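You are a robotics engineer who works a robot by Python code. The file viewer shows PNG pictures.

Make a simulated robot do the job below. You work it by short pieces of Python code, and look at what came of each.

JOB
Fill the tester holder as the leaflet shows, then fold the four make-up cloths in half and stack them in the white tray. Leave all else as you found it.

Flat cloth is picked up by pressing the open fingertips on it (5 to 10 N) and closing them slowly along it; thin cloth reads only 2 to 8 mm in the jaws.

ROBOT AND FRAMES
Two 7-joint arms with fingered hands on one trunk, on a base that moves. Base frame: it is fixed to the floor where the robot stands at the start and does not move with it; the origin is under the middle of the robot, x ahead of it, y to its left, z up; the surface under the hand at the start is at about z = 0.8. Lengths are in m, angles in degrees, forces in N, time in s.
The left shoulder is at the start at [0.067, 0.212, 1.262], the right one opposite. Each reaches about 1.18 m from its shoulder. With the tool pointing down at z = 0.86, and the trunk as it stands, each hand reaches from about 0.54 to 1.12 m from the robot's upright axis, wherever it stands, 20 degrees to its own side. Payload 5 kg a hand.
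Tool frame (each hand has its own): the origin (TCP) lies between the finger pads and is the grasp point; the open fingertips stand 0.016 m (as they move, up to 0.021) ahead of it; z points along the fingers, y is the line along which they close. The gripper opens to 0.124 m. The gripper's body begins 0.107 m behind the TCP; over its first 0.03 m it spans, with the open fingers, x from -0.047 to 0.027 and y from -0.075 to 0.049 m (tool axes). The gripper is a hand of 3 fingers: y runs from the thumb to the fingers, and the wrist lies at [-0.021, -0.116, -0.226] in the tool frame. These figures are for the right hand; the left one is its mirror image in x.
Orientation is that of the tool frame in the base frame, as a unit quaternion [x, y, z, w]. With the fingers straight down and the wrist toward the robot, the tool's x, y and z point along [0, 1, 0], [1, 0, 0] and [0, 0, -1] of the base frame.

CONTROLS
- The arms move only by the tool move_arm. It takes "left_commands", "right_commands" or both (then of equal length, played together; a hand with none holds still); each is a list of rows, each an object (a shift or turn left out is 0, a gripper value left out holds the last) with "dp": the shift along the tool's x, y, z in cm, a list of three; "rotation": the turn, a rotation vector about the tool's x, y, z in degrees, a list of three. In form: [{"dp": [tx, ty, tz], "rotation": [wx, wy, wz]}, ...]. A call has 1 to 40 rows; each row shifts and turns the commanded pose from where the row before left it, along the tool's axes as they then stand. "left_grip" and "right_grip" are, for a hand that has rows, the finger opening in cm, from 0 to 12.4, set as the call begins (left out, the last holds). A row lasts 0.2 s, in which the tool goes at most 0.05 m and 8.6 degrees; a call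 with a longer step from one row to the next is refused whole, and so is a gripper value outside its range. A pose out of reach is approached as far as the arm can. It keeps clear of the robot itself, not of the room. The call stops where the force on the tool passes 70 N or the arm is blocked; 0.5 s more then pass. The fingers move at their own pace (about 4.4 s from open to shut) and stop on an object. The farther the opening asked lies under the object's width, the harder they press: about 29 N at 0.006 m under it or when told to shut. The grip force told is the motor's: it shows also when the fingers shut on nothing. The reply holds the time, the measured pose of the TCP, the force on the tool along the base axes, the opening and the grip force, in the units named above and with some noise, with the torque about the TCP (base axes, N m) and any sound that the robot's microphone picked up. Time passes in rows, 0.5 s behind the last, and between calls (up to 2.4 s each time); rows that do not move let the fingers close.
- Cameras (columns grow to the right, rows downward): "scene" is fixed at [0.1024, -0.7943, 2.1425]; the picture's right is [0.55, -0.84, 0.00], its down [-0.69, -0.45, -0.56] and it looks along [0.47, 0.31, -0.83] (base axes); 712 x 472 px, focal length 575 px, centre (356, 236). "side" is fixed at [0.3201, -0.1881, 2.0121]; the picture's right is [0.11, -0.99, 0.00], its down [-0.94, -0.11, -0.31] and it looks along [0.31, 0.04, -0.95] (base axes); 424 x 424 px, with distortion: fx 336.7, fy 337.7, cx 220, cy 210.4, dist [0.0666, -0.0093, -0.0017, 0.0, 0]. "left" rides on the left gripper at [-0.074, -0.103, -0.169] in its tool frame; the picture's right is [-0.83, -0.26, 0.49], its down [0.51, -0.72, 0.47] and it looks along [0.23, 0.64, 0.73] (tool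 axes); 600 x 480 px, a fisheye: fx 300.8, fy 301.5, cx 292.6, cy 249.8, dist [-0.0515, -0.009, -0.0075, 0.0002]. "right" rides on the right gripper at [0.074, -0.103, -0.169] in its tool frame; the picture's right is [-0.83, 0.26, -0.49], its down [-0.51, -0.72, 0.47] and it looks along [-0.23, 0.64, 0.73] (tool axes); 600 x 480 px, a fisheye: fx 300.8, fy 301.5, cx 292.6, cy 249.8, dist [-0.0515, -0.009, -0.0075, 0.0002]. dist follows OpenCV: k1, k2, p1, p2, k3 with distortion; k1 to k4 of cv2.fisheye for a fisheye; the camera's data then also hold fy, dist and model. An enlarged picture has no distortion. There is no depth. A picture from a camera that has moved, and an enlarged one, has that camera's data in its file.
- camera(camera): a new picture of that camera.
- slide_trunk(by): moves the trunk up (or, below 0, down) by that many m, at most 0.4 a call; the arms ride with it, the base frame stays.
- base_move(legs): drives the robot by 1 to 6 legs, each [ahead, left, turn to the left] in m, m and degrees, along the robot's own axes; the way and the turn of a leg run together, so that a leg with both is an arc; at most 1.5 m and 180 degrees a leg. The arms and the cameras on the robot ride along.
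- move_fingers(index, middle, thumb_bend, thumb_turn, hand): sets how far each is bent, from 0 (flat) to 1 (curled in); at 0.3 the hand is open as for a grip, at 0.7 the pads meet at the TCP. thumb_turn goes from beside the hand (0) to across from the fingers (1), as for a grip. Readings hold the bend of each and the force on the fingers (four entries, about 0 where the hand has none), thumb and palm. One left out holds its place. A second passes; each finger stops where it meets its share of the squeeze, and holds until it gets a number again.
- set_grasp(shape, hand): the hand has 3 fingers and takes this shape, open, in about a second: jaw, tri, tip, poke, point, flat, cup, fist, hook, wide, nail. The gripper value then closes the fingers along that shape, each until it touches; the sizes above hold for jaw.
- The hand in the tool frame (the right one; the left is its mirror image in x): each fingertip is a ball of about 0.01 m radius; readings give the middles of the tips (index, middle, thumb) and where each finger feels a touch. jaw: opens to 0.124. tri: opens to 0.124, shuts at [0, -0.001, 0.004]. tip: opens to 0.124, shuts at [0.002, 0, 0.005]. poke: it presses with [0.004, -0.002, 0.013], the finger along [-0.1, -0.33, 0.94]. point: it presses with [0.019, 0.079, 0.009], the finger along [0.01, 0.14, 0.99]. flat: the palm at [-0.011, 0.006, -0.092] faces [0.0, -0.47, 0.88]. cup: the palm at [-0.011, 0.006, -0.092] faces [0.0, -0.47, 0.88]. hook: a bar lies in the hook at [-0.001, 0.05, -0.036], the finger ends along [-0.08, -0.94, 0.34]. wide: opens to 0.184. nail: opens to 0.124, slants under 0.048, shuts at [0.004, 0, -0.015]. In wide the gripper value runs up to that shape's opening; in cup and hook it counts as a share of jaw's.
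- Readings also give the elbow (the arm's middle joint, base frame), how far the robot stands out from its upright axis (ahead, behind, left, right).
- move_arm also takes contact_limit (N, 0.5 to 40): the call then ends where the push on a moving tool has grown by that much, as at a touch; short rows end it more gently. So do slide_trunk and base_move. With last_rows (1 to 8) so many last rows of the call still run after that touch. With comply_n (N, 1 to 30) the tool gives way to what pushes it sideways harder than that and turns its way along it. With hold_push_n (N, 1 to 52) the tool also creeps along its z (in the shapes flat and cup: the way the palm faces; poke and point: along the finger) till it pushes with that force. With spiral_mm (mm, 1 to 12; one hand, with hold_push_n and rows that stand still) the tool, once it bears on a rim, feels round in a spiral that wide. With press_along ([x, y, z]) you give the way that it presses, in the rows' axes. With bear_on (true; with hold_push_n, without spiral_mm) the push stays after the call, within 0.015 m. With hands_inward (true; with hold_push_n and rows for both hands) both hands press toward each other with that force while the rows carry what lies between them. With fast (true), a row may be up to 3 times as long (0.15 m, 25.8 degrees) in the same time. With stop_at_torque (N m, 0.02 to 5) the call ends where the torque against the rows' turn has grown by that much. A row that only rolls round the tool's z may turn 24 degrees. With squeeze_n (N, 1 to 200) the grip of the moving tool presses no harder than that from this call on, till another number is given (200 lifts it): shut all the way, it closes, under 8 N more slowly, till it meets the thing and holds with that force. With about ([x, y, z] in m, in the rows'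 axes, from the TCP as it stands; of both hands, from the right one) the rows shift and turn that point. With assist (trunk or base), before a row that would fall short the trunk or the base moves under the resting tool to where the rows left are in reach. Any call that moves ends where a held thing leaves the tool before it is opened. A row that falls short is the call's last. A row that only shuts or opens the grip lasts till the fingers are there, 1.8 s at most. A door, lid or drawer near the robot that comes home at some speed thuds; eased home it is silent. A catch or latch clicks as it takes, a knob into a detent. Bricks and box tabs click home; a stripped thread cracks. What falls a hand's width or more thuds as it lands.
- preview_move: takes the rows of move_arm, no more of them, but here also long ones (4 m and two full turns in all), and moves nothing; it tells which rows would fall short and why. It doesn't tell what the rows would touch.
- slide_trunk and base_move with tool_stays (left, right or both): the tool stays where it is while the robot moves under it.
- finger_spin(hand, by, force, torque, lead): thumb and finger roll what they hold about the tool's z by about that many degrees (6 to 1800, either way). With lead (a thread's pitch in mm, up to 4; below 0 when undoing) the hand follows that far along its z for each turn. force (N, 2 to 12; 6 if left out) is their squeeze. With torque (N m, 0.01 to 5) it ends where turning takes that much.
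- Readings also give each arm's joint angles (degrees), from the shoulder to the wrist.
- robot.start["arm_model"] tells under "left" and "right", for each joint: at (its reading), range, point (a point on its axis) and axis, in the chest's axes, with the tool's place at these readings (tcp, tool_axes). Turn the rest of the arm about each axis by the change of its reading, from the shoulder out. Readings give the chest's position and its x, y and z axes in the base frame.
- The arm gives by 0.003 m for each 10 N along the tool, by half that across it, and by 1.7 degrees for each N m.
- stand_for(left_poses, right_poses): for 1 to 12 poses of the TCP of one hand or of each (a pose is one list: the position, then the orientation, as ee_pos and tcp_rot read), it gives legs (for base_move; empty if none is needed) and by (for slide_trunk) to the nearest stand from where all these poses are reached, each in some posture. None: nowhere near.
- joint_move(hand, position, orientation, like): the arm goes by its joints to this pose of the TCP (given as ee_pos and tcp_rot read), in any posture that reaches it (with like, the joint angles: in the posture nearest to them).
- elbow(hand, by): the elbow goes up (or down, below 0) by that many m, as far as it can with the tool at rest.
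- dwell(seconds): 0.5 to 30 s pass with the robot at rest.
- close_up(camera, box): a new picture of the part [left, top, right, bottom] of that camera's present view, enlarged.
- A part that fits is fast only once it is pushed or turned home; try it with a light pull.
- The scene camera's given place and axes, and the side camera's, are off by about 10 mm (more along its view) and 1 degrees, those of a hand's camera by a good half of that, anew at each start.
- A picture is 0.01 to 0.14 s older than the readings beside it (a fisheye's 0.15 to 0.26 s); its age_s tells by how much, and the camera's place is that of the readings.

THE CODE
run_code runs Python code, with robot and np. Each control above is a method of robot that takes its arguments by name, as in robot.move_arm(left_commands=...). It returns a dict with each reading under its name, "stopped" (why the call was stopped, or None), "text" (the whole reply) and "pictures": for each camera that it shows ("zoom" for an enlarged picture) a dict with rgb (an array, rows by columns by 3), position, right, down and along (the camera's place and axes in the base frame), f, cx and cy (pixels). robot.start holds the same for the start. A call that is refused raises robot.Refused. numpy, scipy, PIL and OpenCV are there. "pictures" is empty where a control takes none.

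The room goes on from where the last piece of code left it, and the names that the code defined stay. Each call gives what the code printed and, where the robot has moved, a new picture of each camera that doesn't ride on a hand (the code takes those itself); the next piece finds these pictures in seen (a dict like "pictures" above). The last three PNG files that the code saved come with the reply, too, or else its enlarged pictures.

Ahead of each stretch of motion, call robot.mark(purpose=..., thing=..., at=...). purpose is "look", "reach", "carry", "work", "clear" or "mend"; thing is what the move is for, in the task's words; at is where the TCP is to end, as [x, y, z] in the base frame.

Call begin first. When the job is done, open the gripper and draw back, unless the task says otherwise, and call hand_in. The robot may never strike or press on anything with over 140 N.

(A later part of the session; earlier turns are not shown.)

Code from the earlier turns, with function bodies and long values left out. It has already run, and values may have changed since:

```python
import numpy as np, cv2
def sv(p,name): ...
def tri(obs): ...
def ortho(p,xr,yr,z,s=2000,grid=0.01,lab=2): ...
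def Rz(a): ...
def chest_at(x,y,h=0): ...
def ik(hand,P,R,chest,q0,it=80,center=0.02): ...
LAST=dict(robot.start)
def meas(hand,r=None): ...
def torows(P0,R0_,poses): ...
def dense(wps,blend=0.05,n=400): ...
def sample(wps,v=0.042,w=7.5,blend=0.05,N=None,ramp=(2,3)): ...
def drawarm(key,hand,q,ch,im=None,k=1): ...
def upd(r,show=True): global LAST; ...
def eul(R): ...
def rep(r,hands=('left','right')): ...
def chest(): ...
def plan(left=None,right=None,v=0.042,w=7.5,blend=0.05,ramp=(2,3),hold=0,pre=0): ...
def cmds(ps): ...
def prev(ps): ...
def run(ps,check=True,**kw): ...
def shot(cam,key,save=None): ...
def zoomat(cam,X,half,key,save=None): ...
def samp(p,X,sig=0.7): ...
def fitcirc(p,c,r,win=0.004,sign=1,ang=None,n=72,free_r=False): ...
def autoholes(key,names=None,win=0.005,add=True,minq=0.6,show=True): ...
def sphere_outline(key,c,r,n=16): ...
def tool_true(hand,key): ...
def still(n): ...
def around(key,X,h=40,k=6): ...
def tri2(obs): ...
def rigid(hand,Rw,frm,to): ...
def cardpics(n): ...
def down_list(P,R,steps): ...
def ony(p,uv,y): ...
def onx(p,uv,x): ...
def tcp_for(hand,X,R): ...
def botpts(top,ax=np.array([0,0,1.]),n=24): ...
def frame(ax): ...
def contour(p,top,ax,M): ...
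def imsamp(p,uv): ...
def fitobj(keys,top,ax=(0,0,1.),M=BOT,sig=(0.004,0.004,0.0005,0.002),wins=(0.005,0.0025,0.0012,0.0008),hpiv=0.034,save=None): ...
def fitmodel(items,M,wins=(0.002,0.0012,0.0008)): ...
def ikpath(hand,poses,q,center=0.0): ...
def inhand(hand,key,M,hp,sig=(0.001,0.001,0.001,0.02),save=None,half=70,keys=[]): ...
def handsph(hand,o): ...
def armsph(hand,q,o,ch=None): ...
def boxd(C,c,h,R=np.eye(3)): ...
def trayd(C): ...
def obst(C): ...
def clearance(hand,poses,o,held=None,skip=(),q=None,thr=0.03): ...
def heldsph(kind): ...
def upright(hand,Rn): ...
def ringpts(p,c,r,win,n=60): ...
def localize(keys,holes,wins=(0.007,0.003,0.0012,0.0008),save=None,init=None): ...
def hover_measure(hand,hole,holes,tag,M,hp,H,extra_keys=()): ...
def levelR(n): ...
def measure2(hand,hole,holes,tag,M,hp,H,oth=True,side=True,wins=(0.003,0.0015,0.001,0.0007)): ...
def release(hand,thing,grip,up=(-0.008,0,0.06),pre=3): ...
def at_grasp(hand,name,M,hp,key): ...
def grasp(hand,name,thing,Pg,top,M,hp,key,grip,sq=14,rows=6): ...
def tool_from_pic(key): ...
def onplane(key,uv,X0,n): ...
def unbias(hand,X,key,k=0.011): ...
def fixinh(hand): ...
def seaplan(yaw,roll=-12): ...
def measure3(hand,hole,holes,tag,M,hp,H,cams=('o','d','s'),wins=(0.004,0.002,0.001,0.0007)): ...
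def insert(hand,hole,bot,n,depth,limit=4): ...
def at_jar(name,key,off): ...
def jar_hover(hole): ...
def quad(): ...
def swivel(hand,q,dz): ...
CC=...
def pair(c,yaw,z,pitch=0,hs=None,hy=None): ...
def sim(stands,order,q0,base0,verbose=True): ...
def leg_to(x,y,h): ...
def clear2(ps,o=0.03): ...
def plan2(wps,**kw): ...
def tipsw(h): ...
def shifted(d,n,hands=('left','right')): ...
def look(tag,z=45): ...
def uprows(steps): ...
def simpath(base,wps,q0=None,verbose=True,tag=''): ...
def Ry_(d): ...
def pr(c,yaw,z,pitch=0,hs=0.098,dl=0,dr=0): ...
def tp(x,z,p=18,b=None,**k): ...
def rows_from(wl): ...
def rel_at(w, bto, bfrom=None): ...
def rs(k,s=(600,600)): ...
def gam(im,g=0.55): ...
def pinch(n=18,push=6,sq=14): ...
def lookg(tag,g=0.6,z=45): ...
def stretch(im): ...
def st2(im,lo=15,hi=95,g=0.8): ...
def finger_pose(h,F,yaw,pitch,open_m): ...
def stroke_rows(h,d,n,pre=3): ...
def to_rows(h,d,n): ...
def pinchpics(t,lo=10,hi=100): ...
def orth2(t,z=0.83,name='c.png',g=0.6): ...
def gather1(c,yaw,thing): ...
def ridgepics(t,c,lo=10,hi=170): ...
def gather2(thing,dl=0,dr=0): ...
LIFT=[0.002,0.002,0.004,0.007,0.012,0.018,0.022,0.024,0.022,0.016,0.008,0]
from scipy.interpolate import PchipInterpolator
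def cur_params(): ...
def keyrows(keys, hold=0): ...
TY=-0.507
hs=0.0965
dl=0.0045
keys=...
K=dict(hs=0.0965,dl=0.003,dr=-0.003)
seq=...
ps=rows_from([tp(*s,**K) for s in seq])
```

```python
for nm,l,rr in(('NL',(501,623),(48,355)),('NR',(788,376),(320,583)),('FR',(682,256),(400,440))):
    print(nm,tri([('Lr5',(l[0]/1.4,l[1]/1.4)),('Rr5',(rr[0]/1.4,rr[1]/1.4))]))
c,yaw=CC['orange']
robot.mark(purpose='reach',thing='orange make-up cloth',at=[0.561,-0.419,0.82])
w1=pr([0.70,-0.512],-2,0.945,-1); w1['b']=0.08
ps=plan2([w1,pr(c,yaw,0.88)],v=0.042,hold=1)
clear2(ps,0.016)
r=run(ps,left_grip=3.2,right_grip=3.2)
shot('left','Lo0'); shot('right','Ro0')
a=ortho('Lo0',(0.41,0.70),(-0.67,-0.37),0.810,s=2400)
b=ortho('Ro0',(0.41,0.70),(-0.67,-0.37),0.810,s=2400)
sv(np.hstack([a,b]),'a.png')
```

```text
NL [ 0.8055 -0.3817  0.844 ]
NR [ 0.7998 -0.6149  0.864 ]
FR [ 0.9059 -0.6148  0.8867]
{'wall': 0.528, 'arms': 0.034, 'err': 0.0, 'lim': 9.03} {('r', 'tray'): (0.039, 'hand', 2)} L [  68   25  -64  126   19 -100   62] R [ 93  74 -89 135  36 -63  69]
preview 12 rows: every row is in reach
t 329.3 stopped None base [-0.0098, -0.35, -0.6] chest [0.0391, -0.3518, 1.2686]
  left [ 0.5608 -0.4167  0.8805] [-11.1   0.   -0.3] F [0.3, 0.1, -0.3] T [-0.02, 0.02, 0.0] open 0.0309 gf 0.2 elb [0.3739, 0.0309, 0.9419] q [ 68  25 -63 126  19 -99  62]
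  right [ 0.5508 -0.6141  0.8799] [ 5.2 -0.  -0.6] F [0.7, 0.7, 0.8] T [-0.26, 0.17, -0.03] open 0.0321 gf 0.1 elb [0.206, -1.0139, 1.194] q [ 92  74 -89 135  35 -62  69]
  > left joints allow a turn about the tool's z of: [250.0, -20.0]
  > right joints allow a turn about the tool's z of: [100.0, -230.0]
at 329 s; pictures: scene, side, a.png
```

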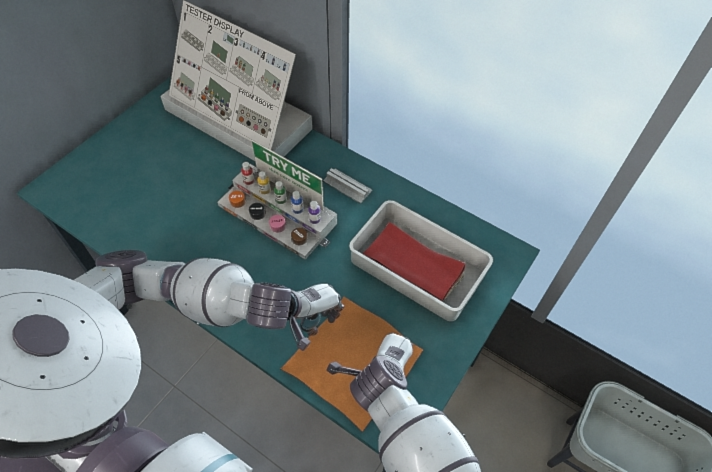

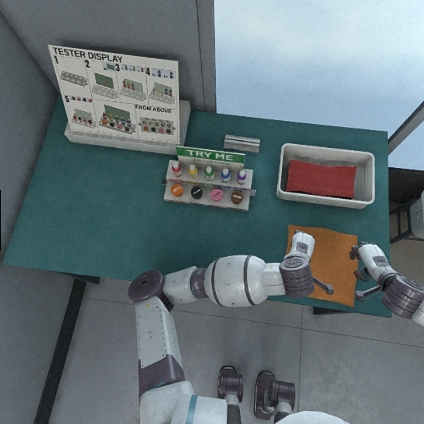

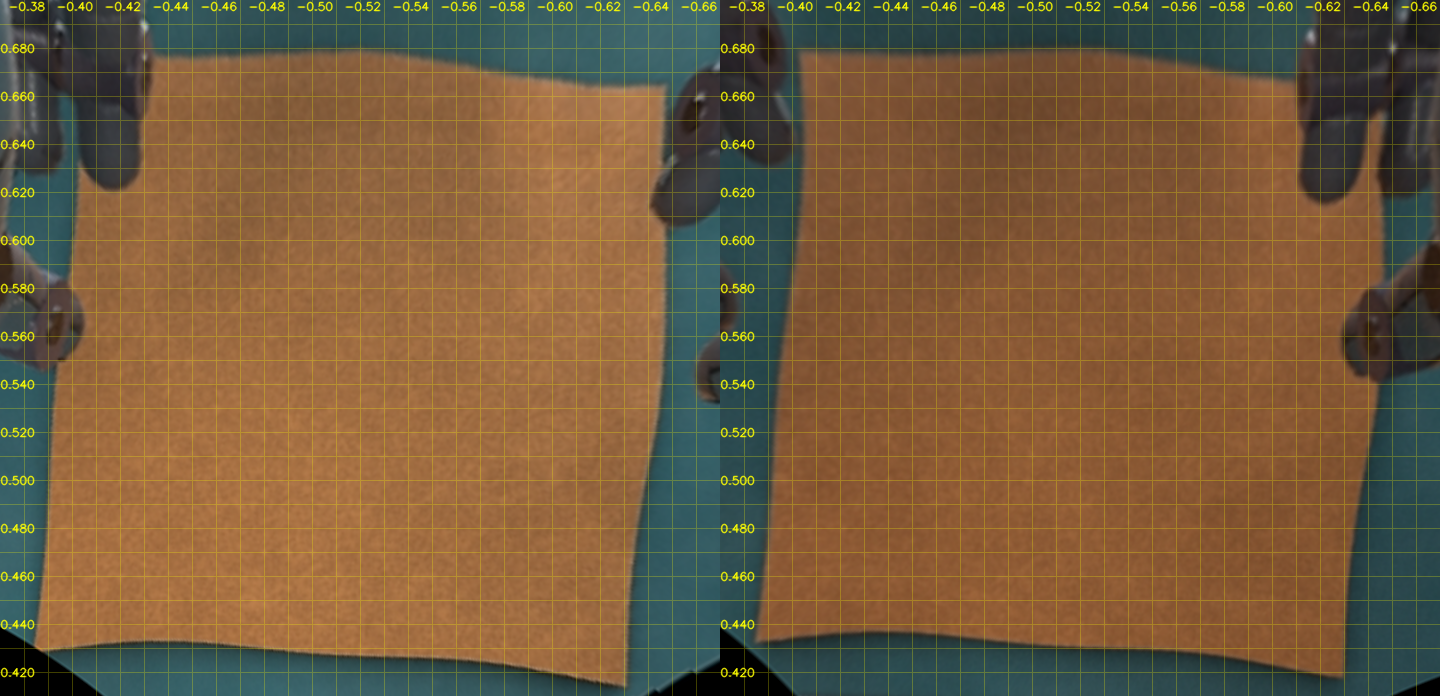

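```python
co=(0.549,-0.521)
ps=plan2([pr(co,-3.8,0.818)],v=0.022); clear2(ps,0.016); prev(ps)
q=simpath(LAST['robot x, y, heading'],[pr(co,-3.8,0.818)]); q=simpath(LAST['robot x, y, heading'],[pr(co,-3.8,0.955)],q)
gather1(co,-3.8,'orange make-up cloth')
ridgepics('o1',co,10,200)
```

```text
{'wall': 0.521, 'arms': 0.038, 'err': 0.0, 'lim': 9.04} {('l', 'table'): (-0.004, 'hand', 5), ('r', 'table'): (-0.004, 'hand', 5)} L [ 64  26 -67 123  14 -93  62] R [ 87  72 -92 132  27 -59  74]
preview 6 rows: every row is in reach
 [-0.0098, -0.35, -0.6] {'wall': 0.52, 'arms': 0.038, 'err': 0.0, 'lim': 9.324, 'env': 0.049} L [ 64  26 -67 123  14 -93  62] [0.35 0.04 0.92] R [ 87  72 -92 132  27 -59  73] [ 0.21 -1.01  1.17]
 [-0.0098, -0.35, -0.6] {'wall': 0.522, 'arms': 0.038, 'err': 0.0, 'lim': 5.167, 'env': 0.053} L [  73   22  -59  129   25 -107   61] [0.41 0.01 0.97] R [ 98  76 -85 139  45 -68  66] [ 0.19 -1.02  1.22]
preview 5 rows: every row is in reach
t 330.7 stopped None base [-0.0098, -0.35, -0.6] chest [0.0396, -0.3518, 1.2683]
  left [ 0.5554 -0.4229  0.8228] [-11.6   0.1   0.5] F [0.7, 0.1, 0.1] T [-0.02, 0.11, -0.02] open 0.0309 gf 0.1 elb [0.354, 0.035, 0.9241] q [ 65  26 -66 123  15 -94  62]
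  right [ 0.5427 -0.6185  0.8226] [4.5 0.  0.2] F [0.9, 0.8, 0.8] T [-0.27, 0.18, -0.04] open 0.0321 gf 0.1 elb [0.2092, -1.011, 1.1769] q [ 88  73 -92 132  28 -60  73]
  > left joints allow a turn about the tool's z of: [250.0, -30.0]
  > right joints allow a turn about the tool's z of: [100.0, -240.0]
t 331.8 stopped None base [-0.0098, -0.35, -0.6] chest [0.0388, -0.3516, 1.2684]
  left [ 0.5555 -0.4228  0.8193] [-11.6   0.1   0.3] F [0.4, 0.6, 4.9] T [0.02, 0.04, 0.01] open 0.0309 gf 0.0 elb [0.3521, 0.0351, 0.923] q [ 64  26 -67 123  15 -94  62]
  right [ 0.5424 -0.6184  0.8193] [ 4.5 -0.1  0.1] F [1.5, 0.5, 4.3] T [-0.27, 0.18, -0.01] open 0.0325 gf 0.0 elb [0.2091, -1.0101, 1.1761] q [ 88  72 -92 132  27 -59  74]
  > left_mean force: [0.77, 0.08, 2.8]
  > right_mean force: [1.2, 0.67, 2.45]
  > left joints allow a turn about the tool's z of: [250.0, -30.0]
  > right joints allow a turn about the tool's z of: [100.0, -240.0]
t 334.9 stopped None base [-0.0098, -0.35, -0.6] chest [0.0387, -0.3517, 1.2684]
  left [ 0.5559 -0.4234  0.8184] [-11.8  -0.    0.2] F [2.1, -1.7, 6.7] T [0.0, -0.01, -0.05] open 0.0075 gf 0.5 elb [0.3513, 0.0347, 0.9219] q [ 64  26 -67 123  15 -93  62]
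  right [ 0.5426 -0.618   0.8185] [4.3 0.  0.2] F [1.4, 1.0, 6.4] T [-0.26, 0.12, -0.03] open 0.0082 gf 0.4 elb [0.21, -1.0099, 1.1751] q [ 88  72 -92 132  27 -59  74]
  > left_mean force: [1.7, -0.99, 6.72]
  > right_mean force: [1.57, 1.18, 6.24]
  > left joints allow a turn about the tool's z of: [250.0, -30.0]
  > right joints allow a turn about the tool's z of: [100.0, -240.0]
[[-0.0074, 0.0081, 0.0041], [0.0149, 0.0145, 0.0033], [-0.0006, -0.0117, 0.0034]] [[0.008, 0.0118, 0.0044], [-0.0165, 0.0129, 0.0044], [0.0012, -0.0113, 0.003]]
t 335.9 stopped None base [-0.0098, -0.35, -0.6] chest [0.0395, -0.3518, 1.2683]
  left [ 0.5552 -0.4231  0.827 ] [-11.6  -0.    0.5] F [0.5, 0.0, -0.2] T [-0.01, 0.07, 0.0] open 0.035 gf 0.1 elb [0.3542, 0.033, 0.9239] q [ 65  26 -66 123  16 -94  62]
  right [ 0.5427 -0.6186  0.8283] [4.5 0.  0.2] F [1.1, 0.7, 0.7] T [-0.25, 0.22, -0.02] open 0.0355 gf 0.1 elb [0.2081, -1.011, 1.1789] q [ 88  73 -92 133  28 -60  73]
  > left_mean force: [0.39, -0.08, 0.0]
  > right_mean force: [1.06, 0.58, 0.55]
  > left joints allow a turn about the tool's z of: [250.0, -30.0]
  > right joints allow a turn about the tool's z of: [100.0, -240.0]
[[ 0.5807 -0.4366  0.8209]
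 [ 0.5863 -0.4144  0.8225]
 [ 0.5259 -0.4169  0.823 ]] [[ 0.5701 -0.6083  0.8227]
 [ 0.5724 -0.632   0.8232]
 [ 0.5145 -0.6211  0.8255]]
at 336 s; pictures: scene, side, c.png, b.png
```

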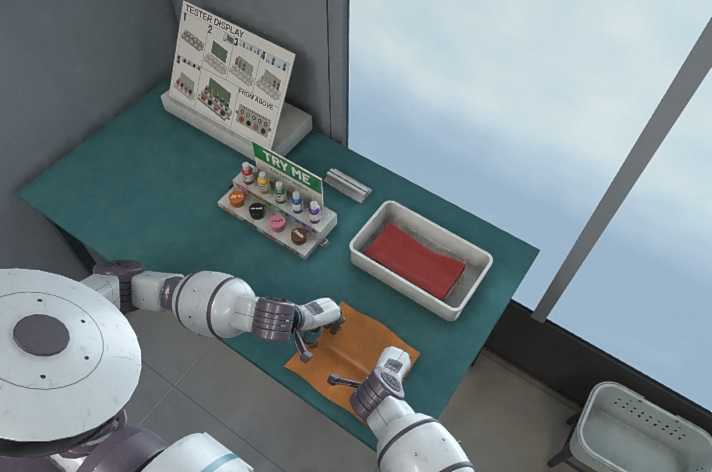

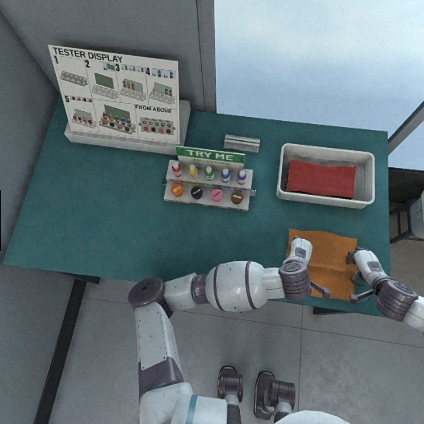

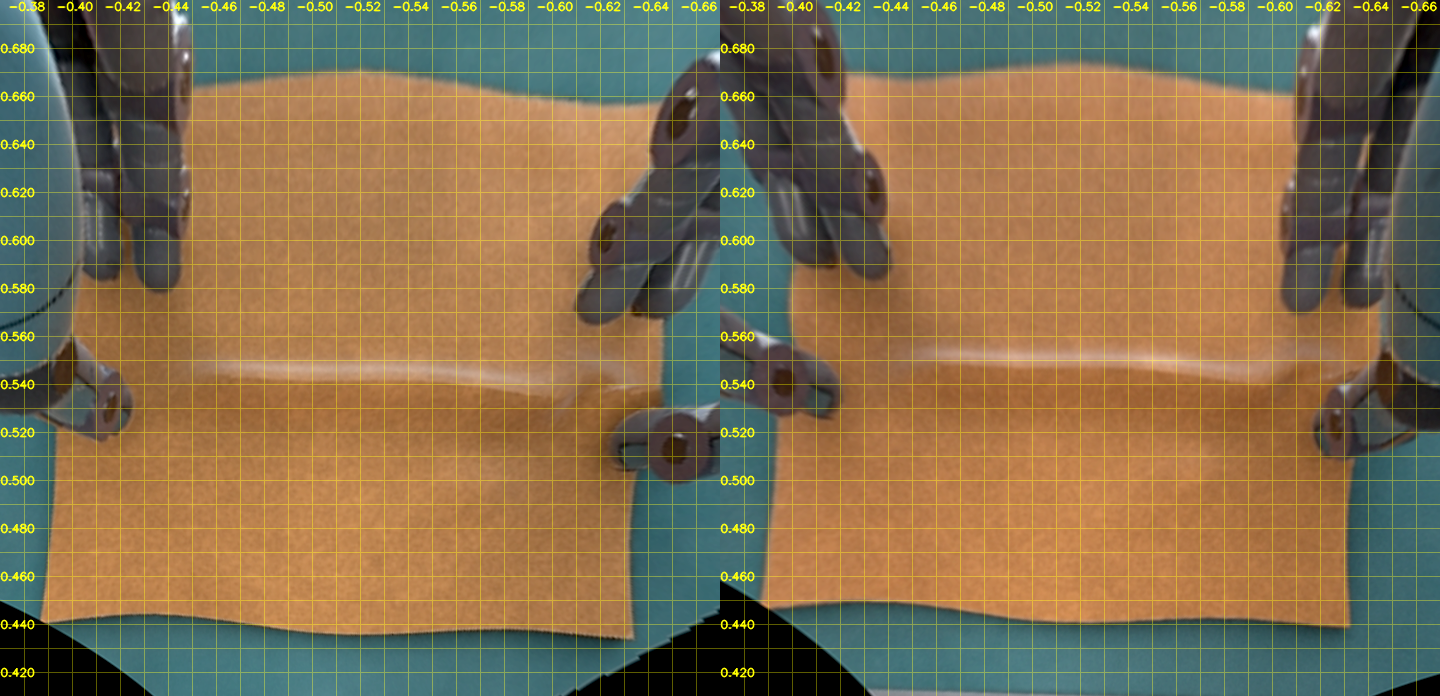

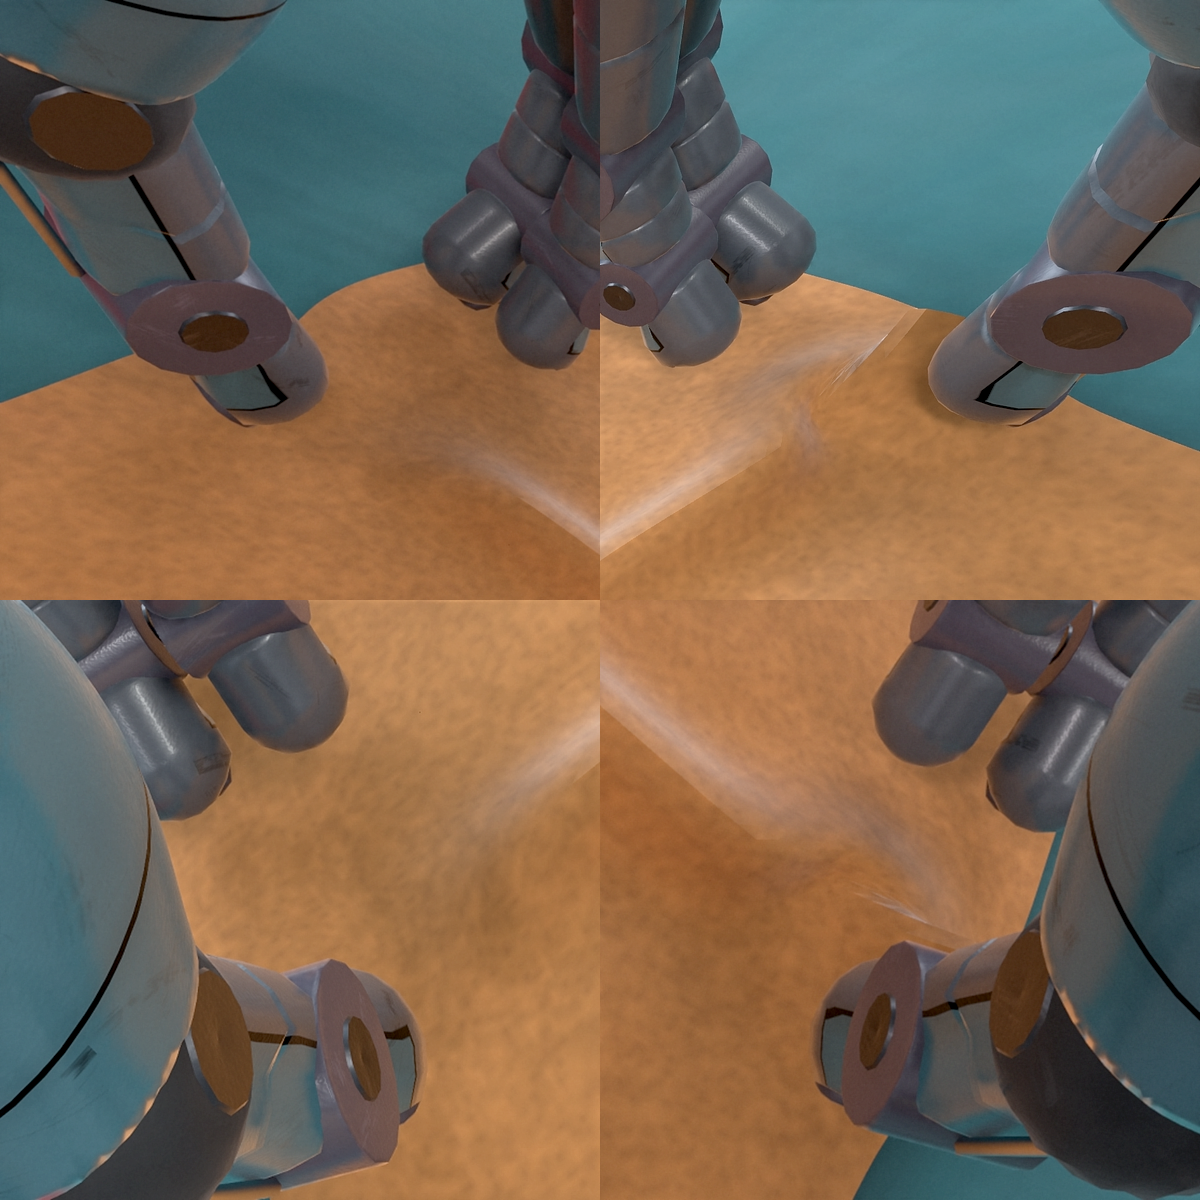

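```python
def hp(im,k=25,g=3.0):
    import cv2
    x=np.asarray(im).astype(np.float32); b=cv2.GaussianBlur(x,(0,0),2.5); m=cv2.GaussianBlur(x,(0,0),90)
    return np.clip(128+(b-m)*g,0,255).astype(np.uint8)
zoomat('side',np.array([0.55,-0.52,0.812]),42,'n1'); zoomat('scene',np.array([0.55,-0.50,0.812]),55,'n2')
sv(np.hstack([rs('n1',(800,800)),rs('n2',(1100,800))]),'a.png')
zoomat('left',np.array([0.545,-0.57,0.812]),75,'n3'); zoomat('right',np.array([0.555,-0.46,0.812]),75,'n4')
sv(np.vstack([np.hstack([rs('n4',(750,750)),rs('n3',(750,750))]),np.hstack([hp(rs('n4',(750,750))),hp(rs('n3',(750,750)))])]),'b.png')
```

```text
at 336 s; pictures: a.png, b.png
```

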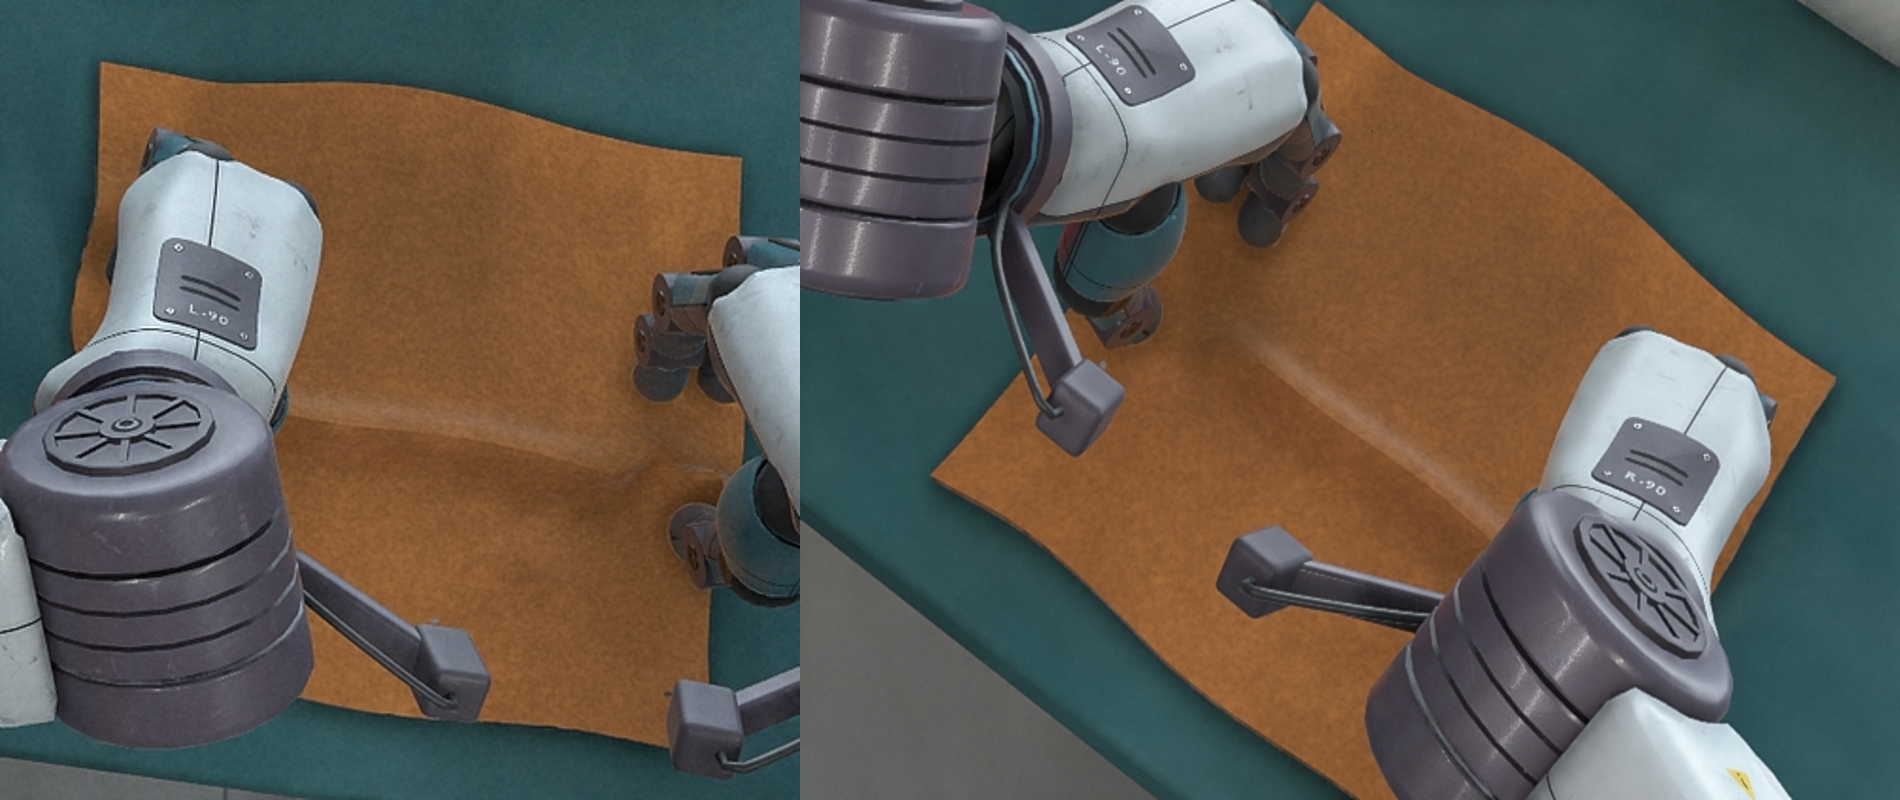

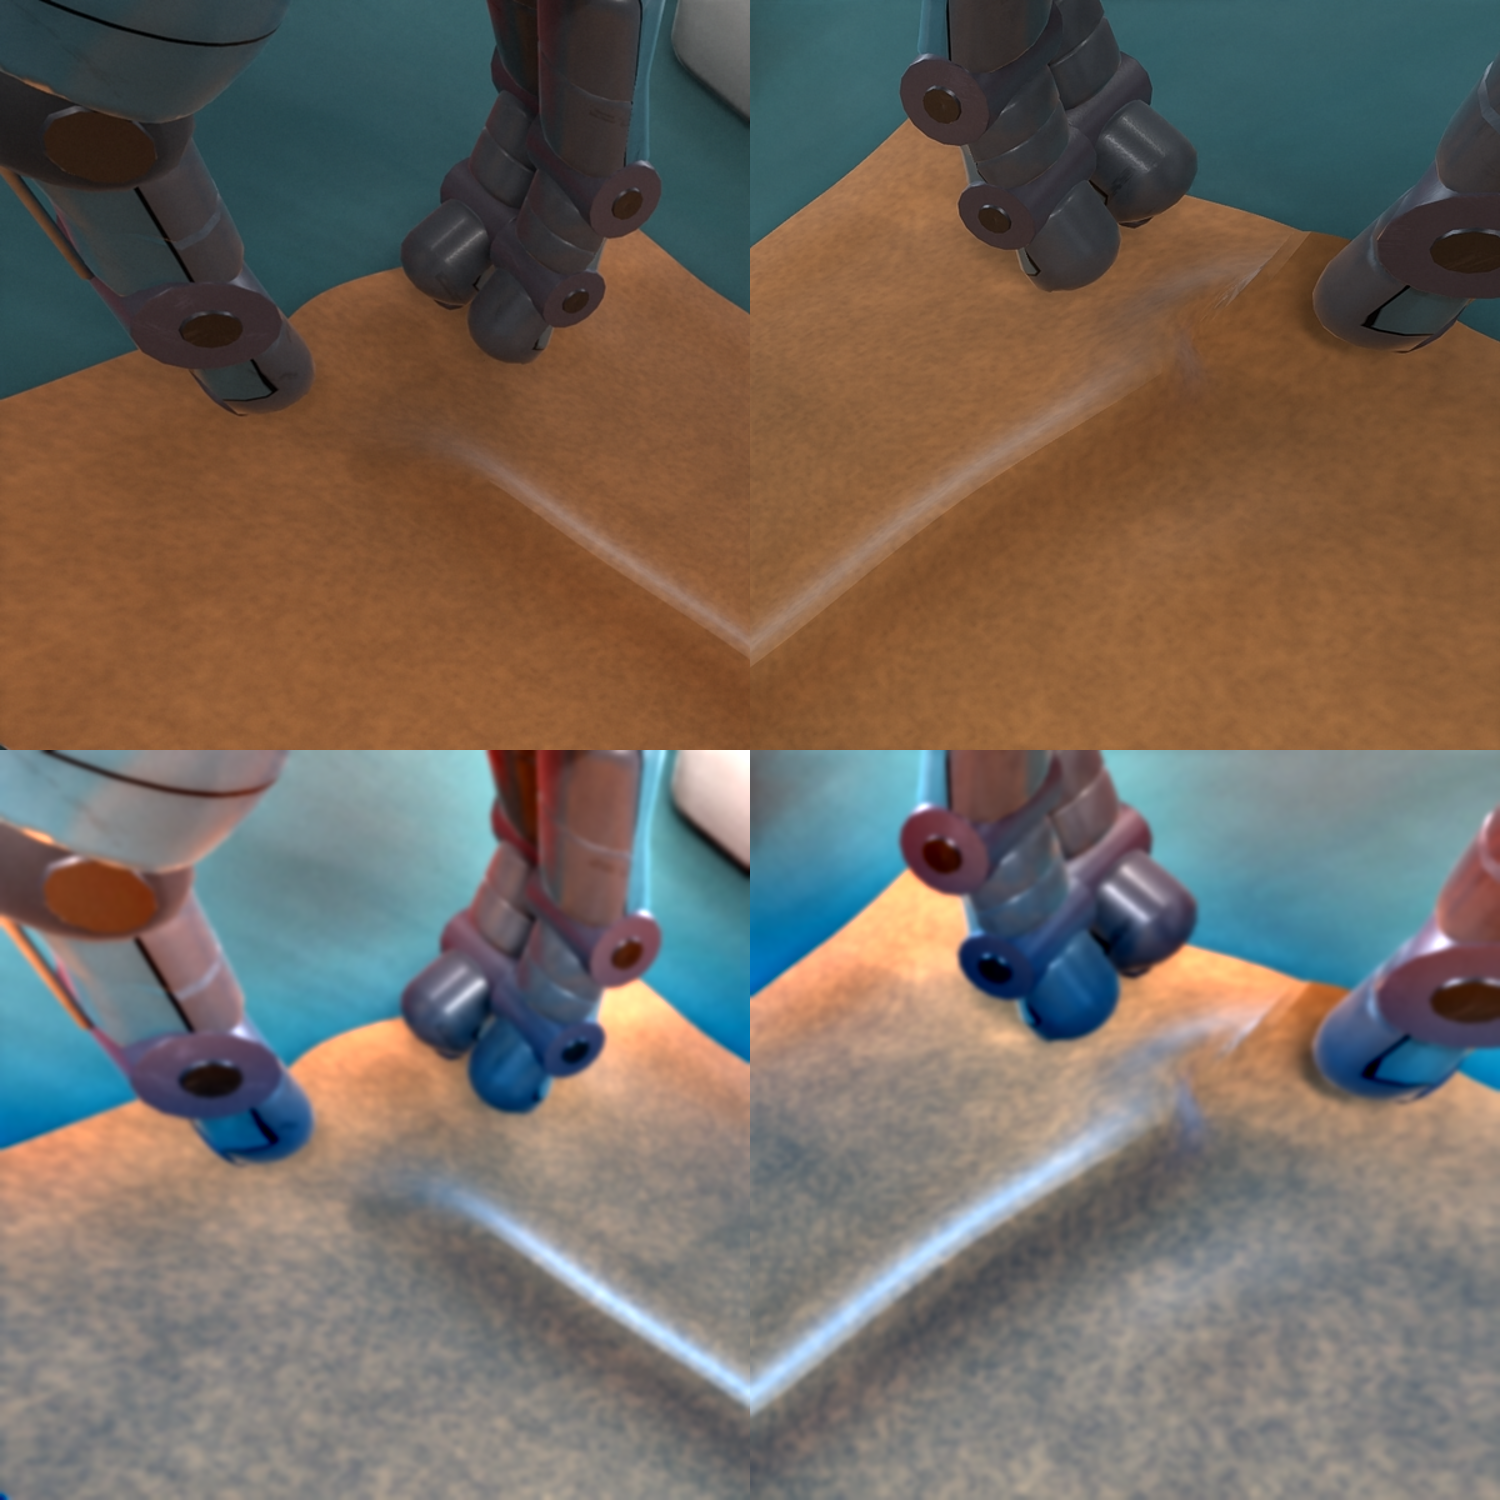

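```python
a=ortho('n1',(0.42,0.69),(-0.67,-0.37),0.810,s=2800)
sv(a,'a.png')
import cv2
for key in('n1','Lo1','Ro1'):
    im=np.asarray(ortho(key,(0.42,0.69),(-0.56,-0.48),0.810,s=2000,grid=1.0,lab=1000)).astype(float)
    p=im[:,20:-20].mean(1); xs=0.69-np.arange(len(p))/2000
    b=p[:,2]/p[:,0]; edges=xs[np.where(np.diff((b<0.8).astype(int)))[0]]
    m=(xs>0.50)&(xs<0.60); i=np.argmax(np.where(m,b,0))
    print(key,'edges',np.round(edges,4),'highlight',round(xs[i],4),'darkest',round(xs[np.argmin(np.where(m,p[:,0],999))],4))
```

```text
n1 edges [0.6725 0.4715 0.4585 0.4385] highlight 0.5475 darkest 0.531
Lo1 edges [0.6695 0.436 ] highlight 0.5465 darkest 0.5325
Ro1 edges [0.673 0.441] highlight 0.5515 darkest 0.535
at 336 s; pictures: a.png
```

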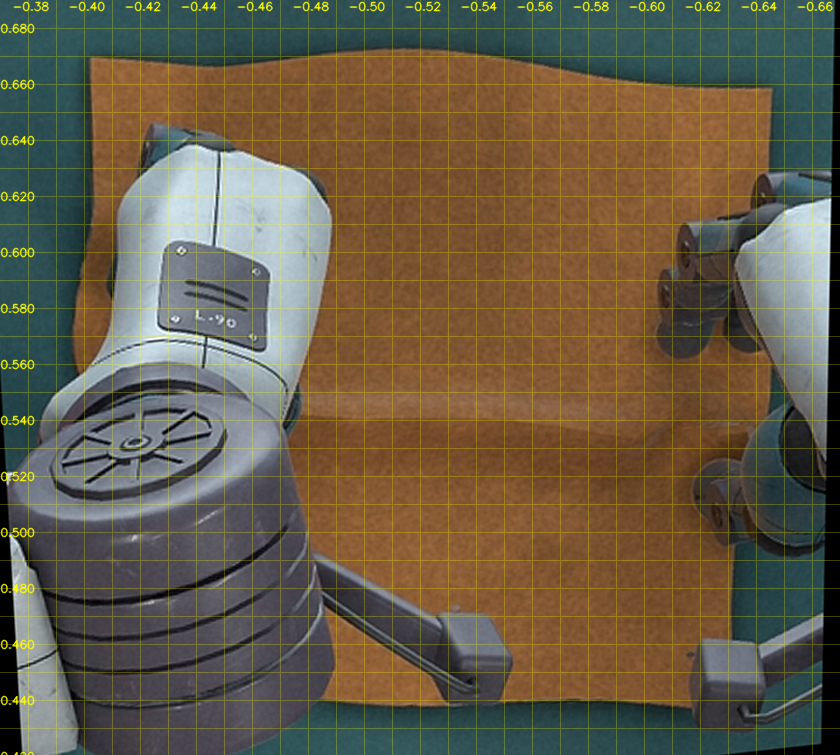

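```python
PL,RL=meas('left'); PR,RR=meas('right')
robot.mark(purpose='work',thing='orange make-up cloth',at=[0.555,-0.423,0.819])
upd(robot.move_arm(left_commands=to_rows('left',[0,0,0.823-PL[2]],3),right_commands=to_rows('right',[0.002,0,0.823-PR[2]],3),left_grip=4.5,right_grip=4.5))
upd(robot.move_arm(left_commands=still(3),right_commands=still(3),hold_push_n=6))
print(LAST['left_fingertips'],LAST['right_fingertips'])
upd(robot.move_arm(left_commands=still(7),right_commands=still(7),hold_push_n=6,left_grip=0,right_grip=0,squeeze_n=12))
print(LAST['left_fingertips'],LAST['right_fingertips'])
pinchpics('o2',10,200)
```

```text
t 336.8 stopped None base [-0.0098, -0.35, -0.6] chest [0.0395, -0.3518, 1.2683]
  left [ 0.5556 -0.4232  0.8231] [-11.6   0.1   0.5] F [0.6, 0.1, 0.0] T [-0.02, 0.08, -0.01] open 0.0432 gf 0.0 elb [0.3518, 0.034, 0.9221] q [ 64  26 -66 123  15 -94  62]
  right [ 0.5445 -0.6187  0.8228] [4.5 0.  0.2] F [1.0, 0.8, 0.7] T [-0.26, 0.19, -0.03] open 0.0425 gf 0.0 elb [0.2092, -1.0098, 1.176] q [ 88  72 -92 132  28 -60  73]
  > left joints allow a turn about the tool's z of: [250.0, -30.0]
  > right joints allow a turn about the tool's z of: [100.0, -240.0]
t 337.9 stopped None base [-0.0098, -0.35, -0.6] chest [0.0388, -0.3517, 1.2684]
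  left [ 0.5556 -0.4233  0.8192] [-11.6   0.1   0.3] F [0.4, 0.1, 4.4] T [-0.01, 0.04, -0.05] open 0.0442 gf 0.0 elb [0.3512, 0.0339, 0.921] q [ 64  26 -66 123  15 -94  62]
  right [ 0.5445 -0.6188  0.8196] [4.5 0.  0. ] F [0.7, 0.4, 3.4] T [-0.26, 0.12, -0.04] open 0.0433 gf 0.0 elb [0.2101, -1.01, 1.1738] q [ 87  72 -92 132  27 -59  73]
  > left_mean force: [0.65, 0.05, 2.68]
  > right_mean force: [0.88, 0.67, 2.39]
  > left joints allow a turn about the tool's z of: [250.0, -30.0]
  > right joints allow a turn about the tool's z of: [100.0, -240.0]
[[-0.008, 0.0321, 0.005], [0.0154, 0.0322, 0.0057], [0.0002, -0.033, 0.0043]] [[0.0083, 0.0325, 0.0051], [-0.0161, 0.0315, 0.0045], [-0.0002, -0.0328, 0.0026]]
t 342.1 stopped None base [-0.0098, -0.35, -0.6] chest [0.0387, -0.3515, 1.2684]
  left [ 0.5556 -0.4235  0.8185] [-11.6   0.1   0.3] F [0.6, -0.5, 5.9] T [0.0, 0.03, -0.02] open 0.0095 gf 12.2 elb [0.35, 0.0341, 0.92] q [ 64  26 -66 123  15 -94  62]
  right [ 0.5444 -0.6181  0.8181] [3.9 0.3 0.4] F [1.5, 1.4, 5.7] T [-0.25, 0.14, -0.04] open 0.0146 gf 12.1 elb [0.211, -1.0089, 1.1729] q [ 87  72 -92 132  28 -60  74]
  > left_mean force: [1.09, -0.7, 5.92]
  > right_mean force: [1.68, 1.66, 5.69]
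  > left joints allow a turn about the tool's z of: [250.0, -30.0]
  > right joints allow a turn about the tool's z of: [100.0, -240.0]
[[-0.0088, 0.0163, 0.0049], [0.0147, 0.0115, 0.0038], [0.0001, -0.0088, 0.0018]] [[0.0086, 0.0152, 0.0052], [-0.0152, 0.0235, 0.0032], [0.001, -0.0069, 0.0023]]
at 342 s; pictures: scene, side, b.png, a.png
```

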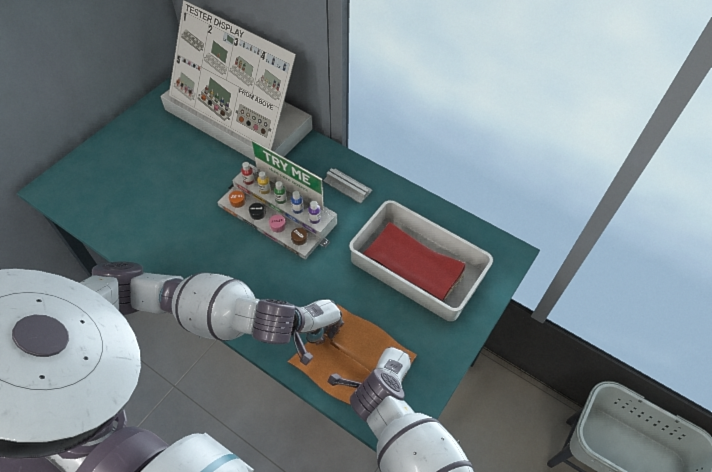

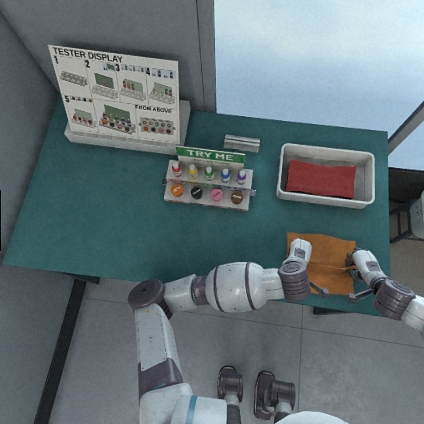

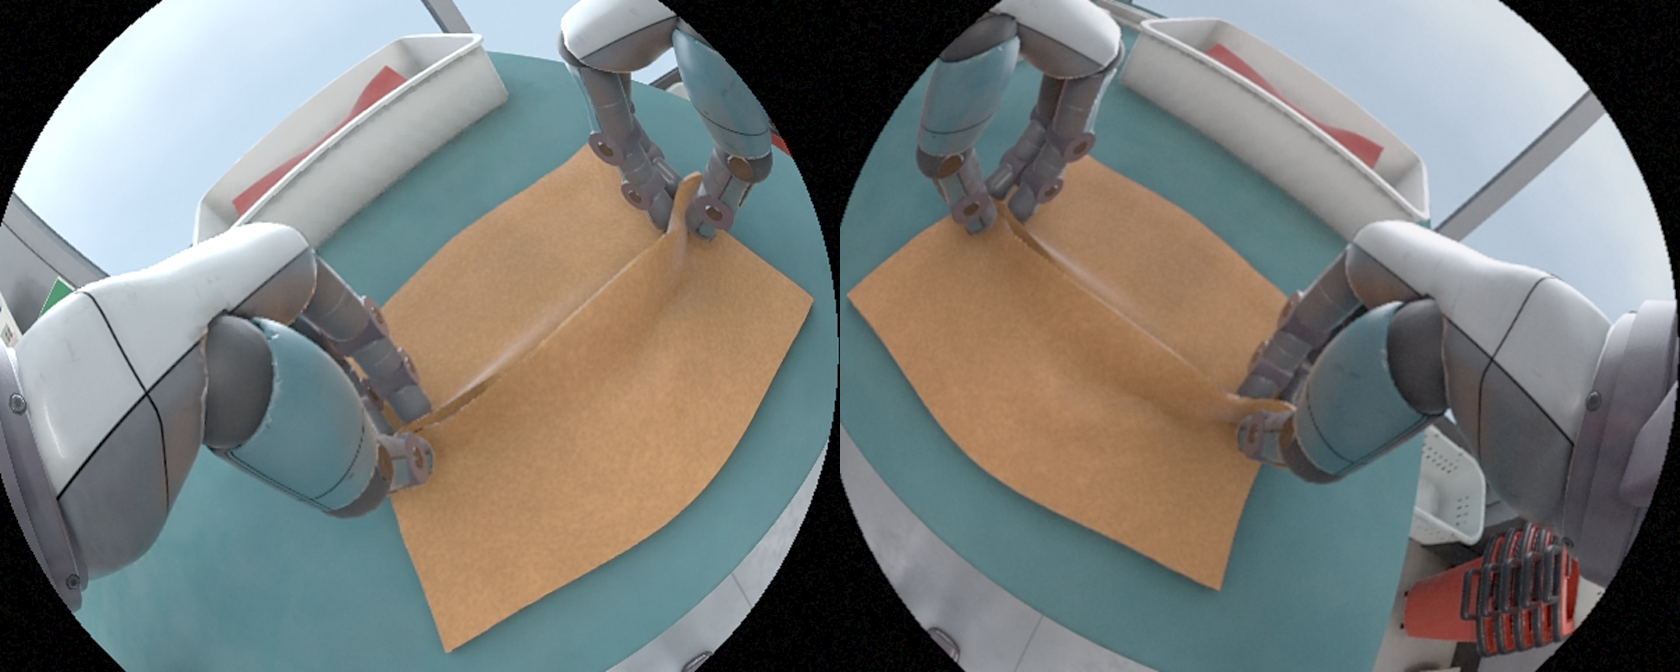

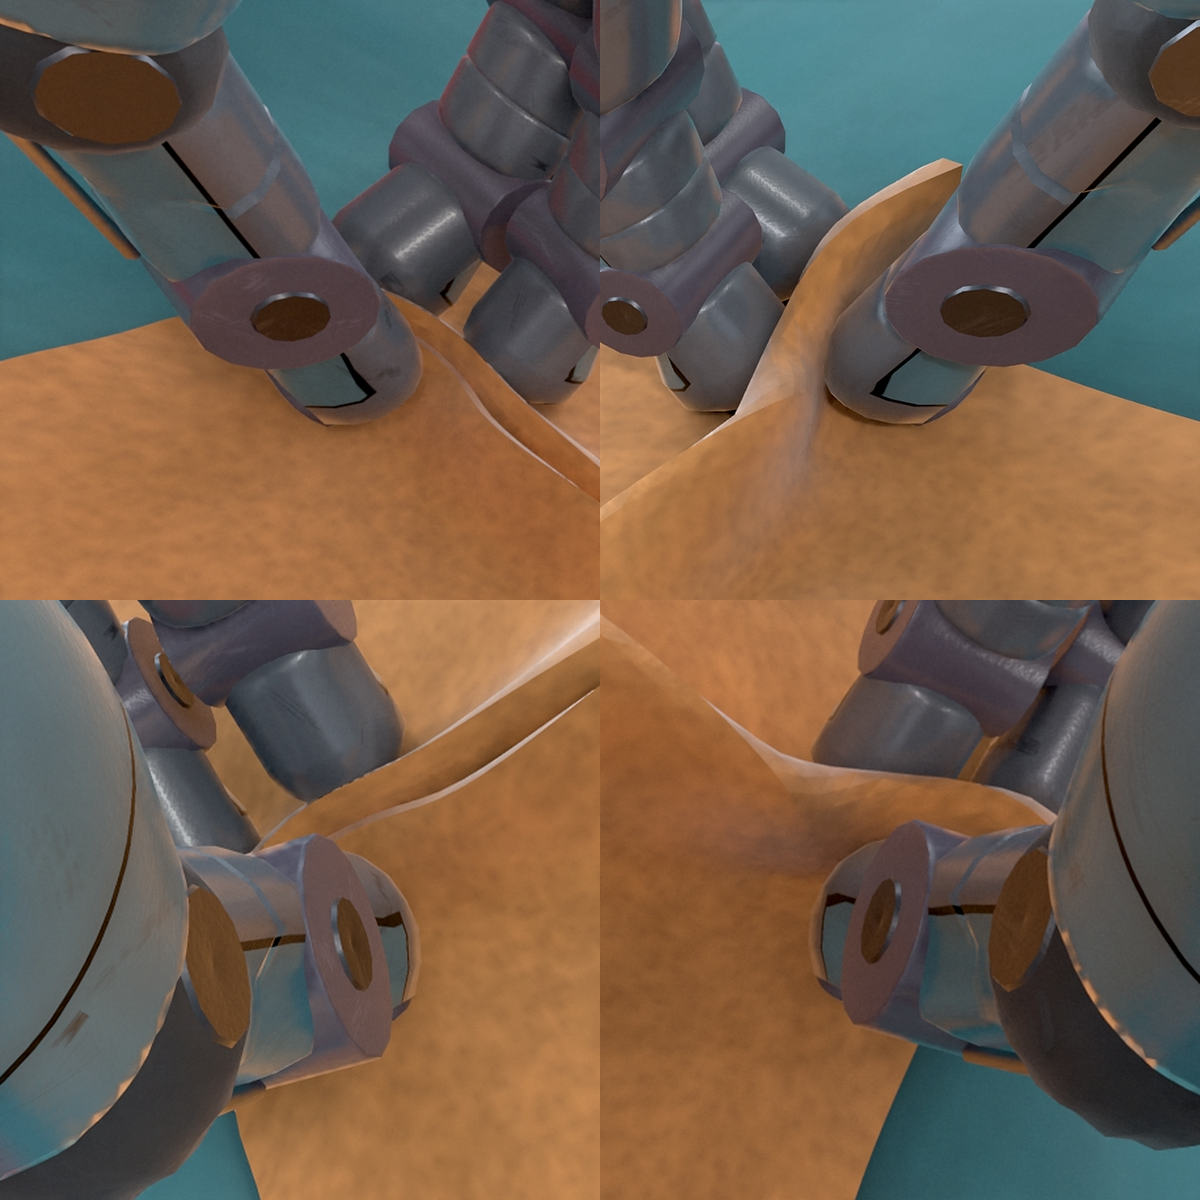

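```python
robot.mark(purpose='carry',thing='orange make-up cloth',at=[0.556,-0.423,0.89])
st=[0.002,0.002,0.003,0.005,0.008,0.012,0.015,0.015,0.012,0]
upd(robot.move_arm(left_commands=uprows(st),right_commands=uprows(st)))
print(LAST['left_fingertips'],LAST['right_fingertips'])
pinchpics('o3',10,200)
```

```text
t 344.5 stopped None base [-0.0098, -0.35, -0.6] chest [0.0393, -0.3518, 1.269]
  left [ 0.5556 -0.423   0.8893] [-11.6   0.1   0.5] F [0.7, -0.2, 0.0] T [0.0, 0.13, -0.02] open 0.0087 gf 12.4 elb [0.3781, 0.0209, 0.94] q [  68   24  -62  126   20 -101   61]
  right [ 0.5444 -0.6182  0.89  ] [3.9 0.2 0.6] F [1.0, 1.1, 0.4] T [-0.26, 0.19, -0.05] open 0.0143 gf 11.9 elb [0.1999, -1.0169, 1.1981] q [ 92  75 -87 136  37 -64  69]
  > left joints allow a turn about the tool's z of: [250.0, -20.0]
  > right joints allow a turn about the tool's z of: [100.0, -230.0]
[[-0.0088, 0.0163, 0.0049], [0.0153, 0.0119, 0.0052], [-0.0003, -0.0081, 0.002]] [[0.0086, 0.0152, 0.0052], [-0.0153, 0.0231, 0.0031], [0.001, -0.0069, 0.0023]]
at 344 s; pictures: scene, side, b.png, a.png
```

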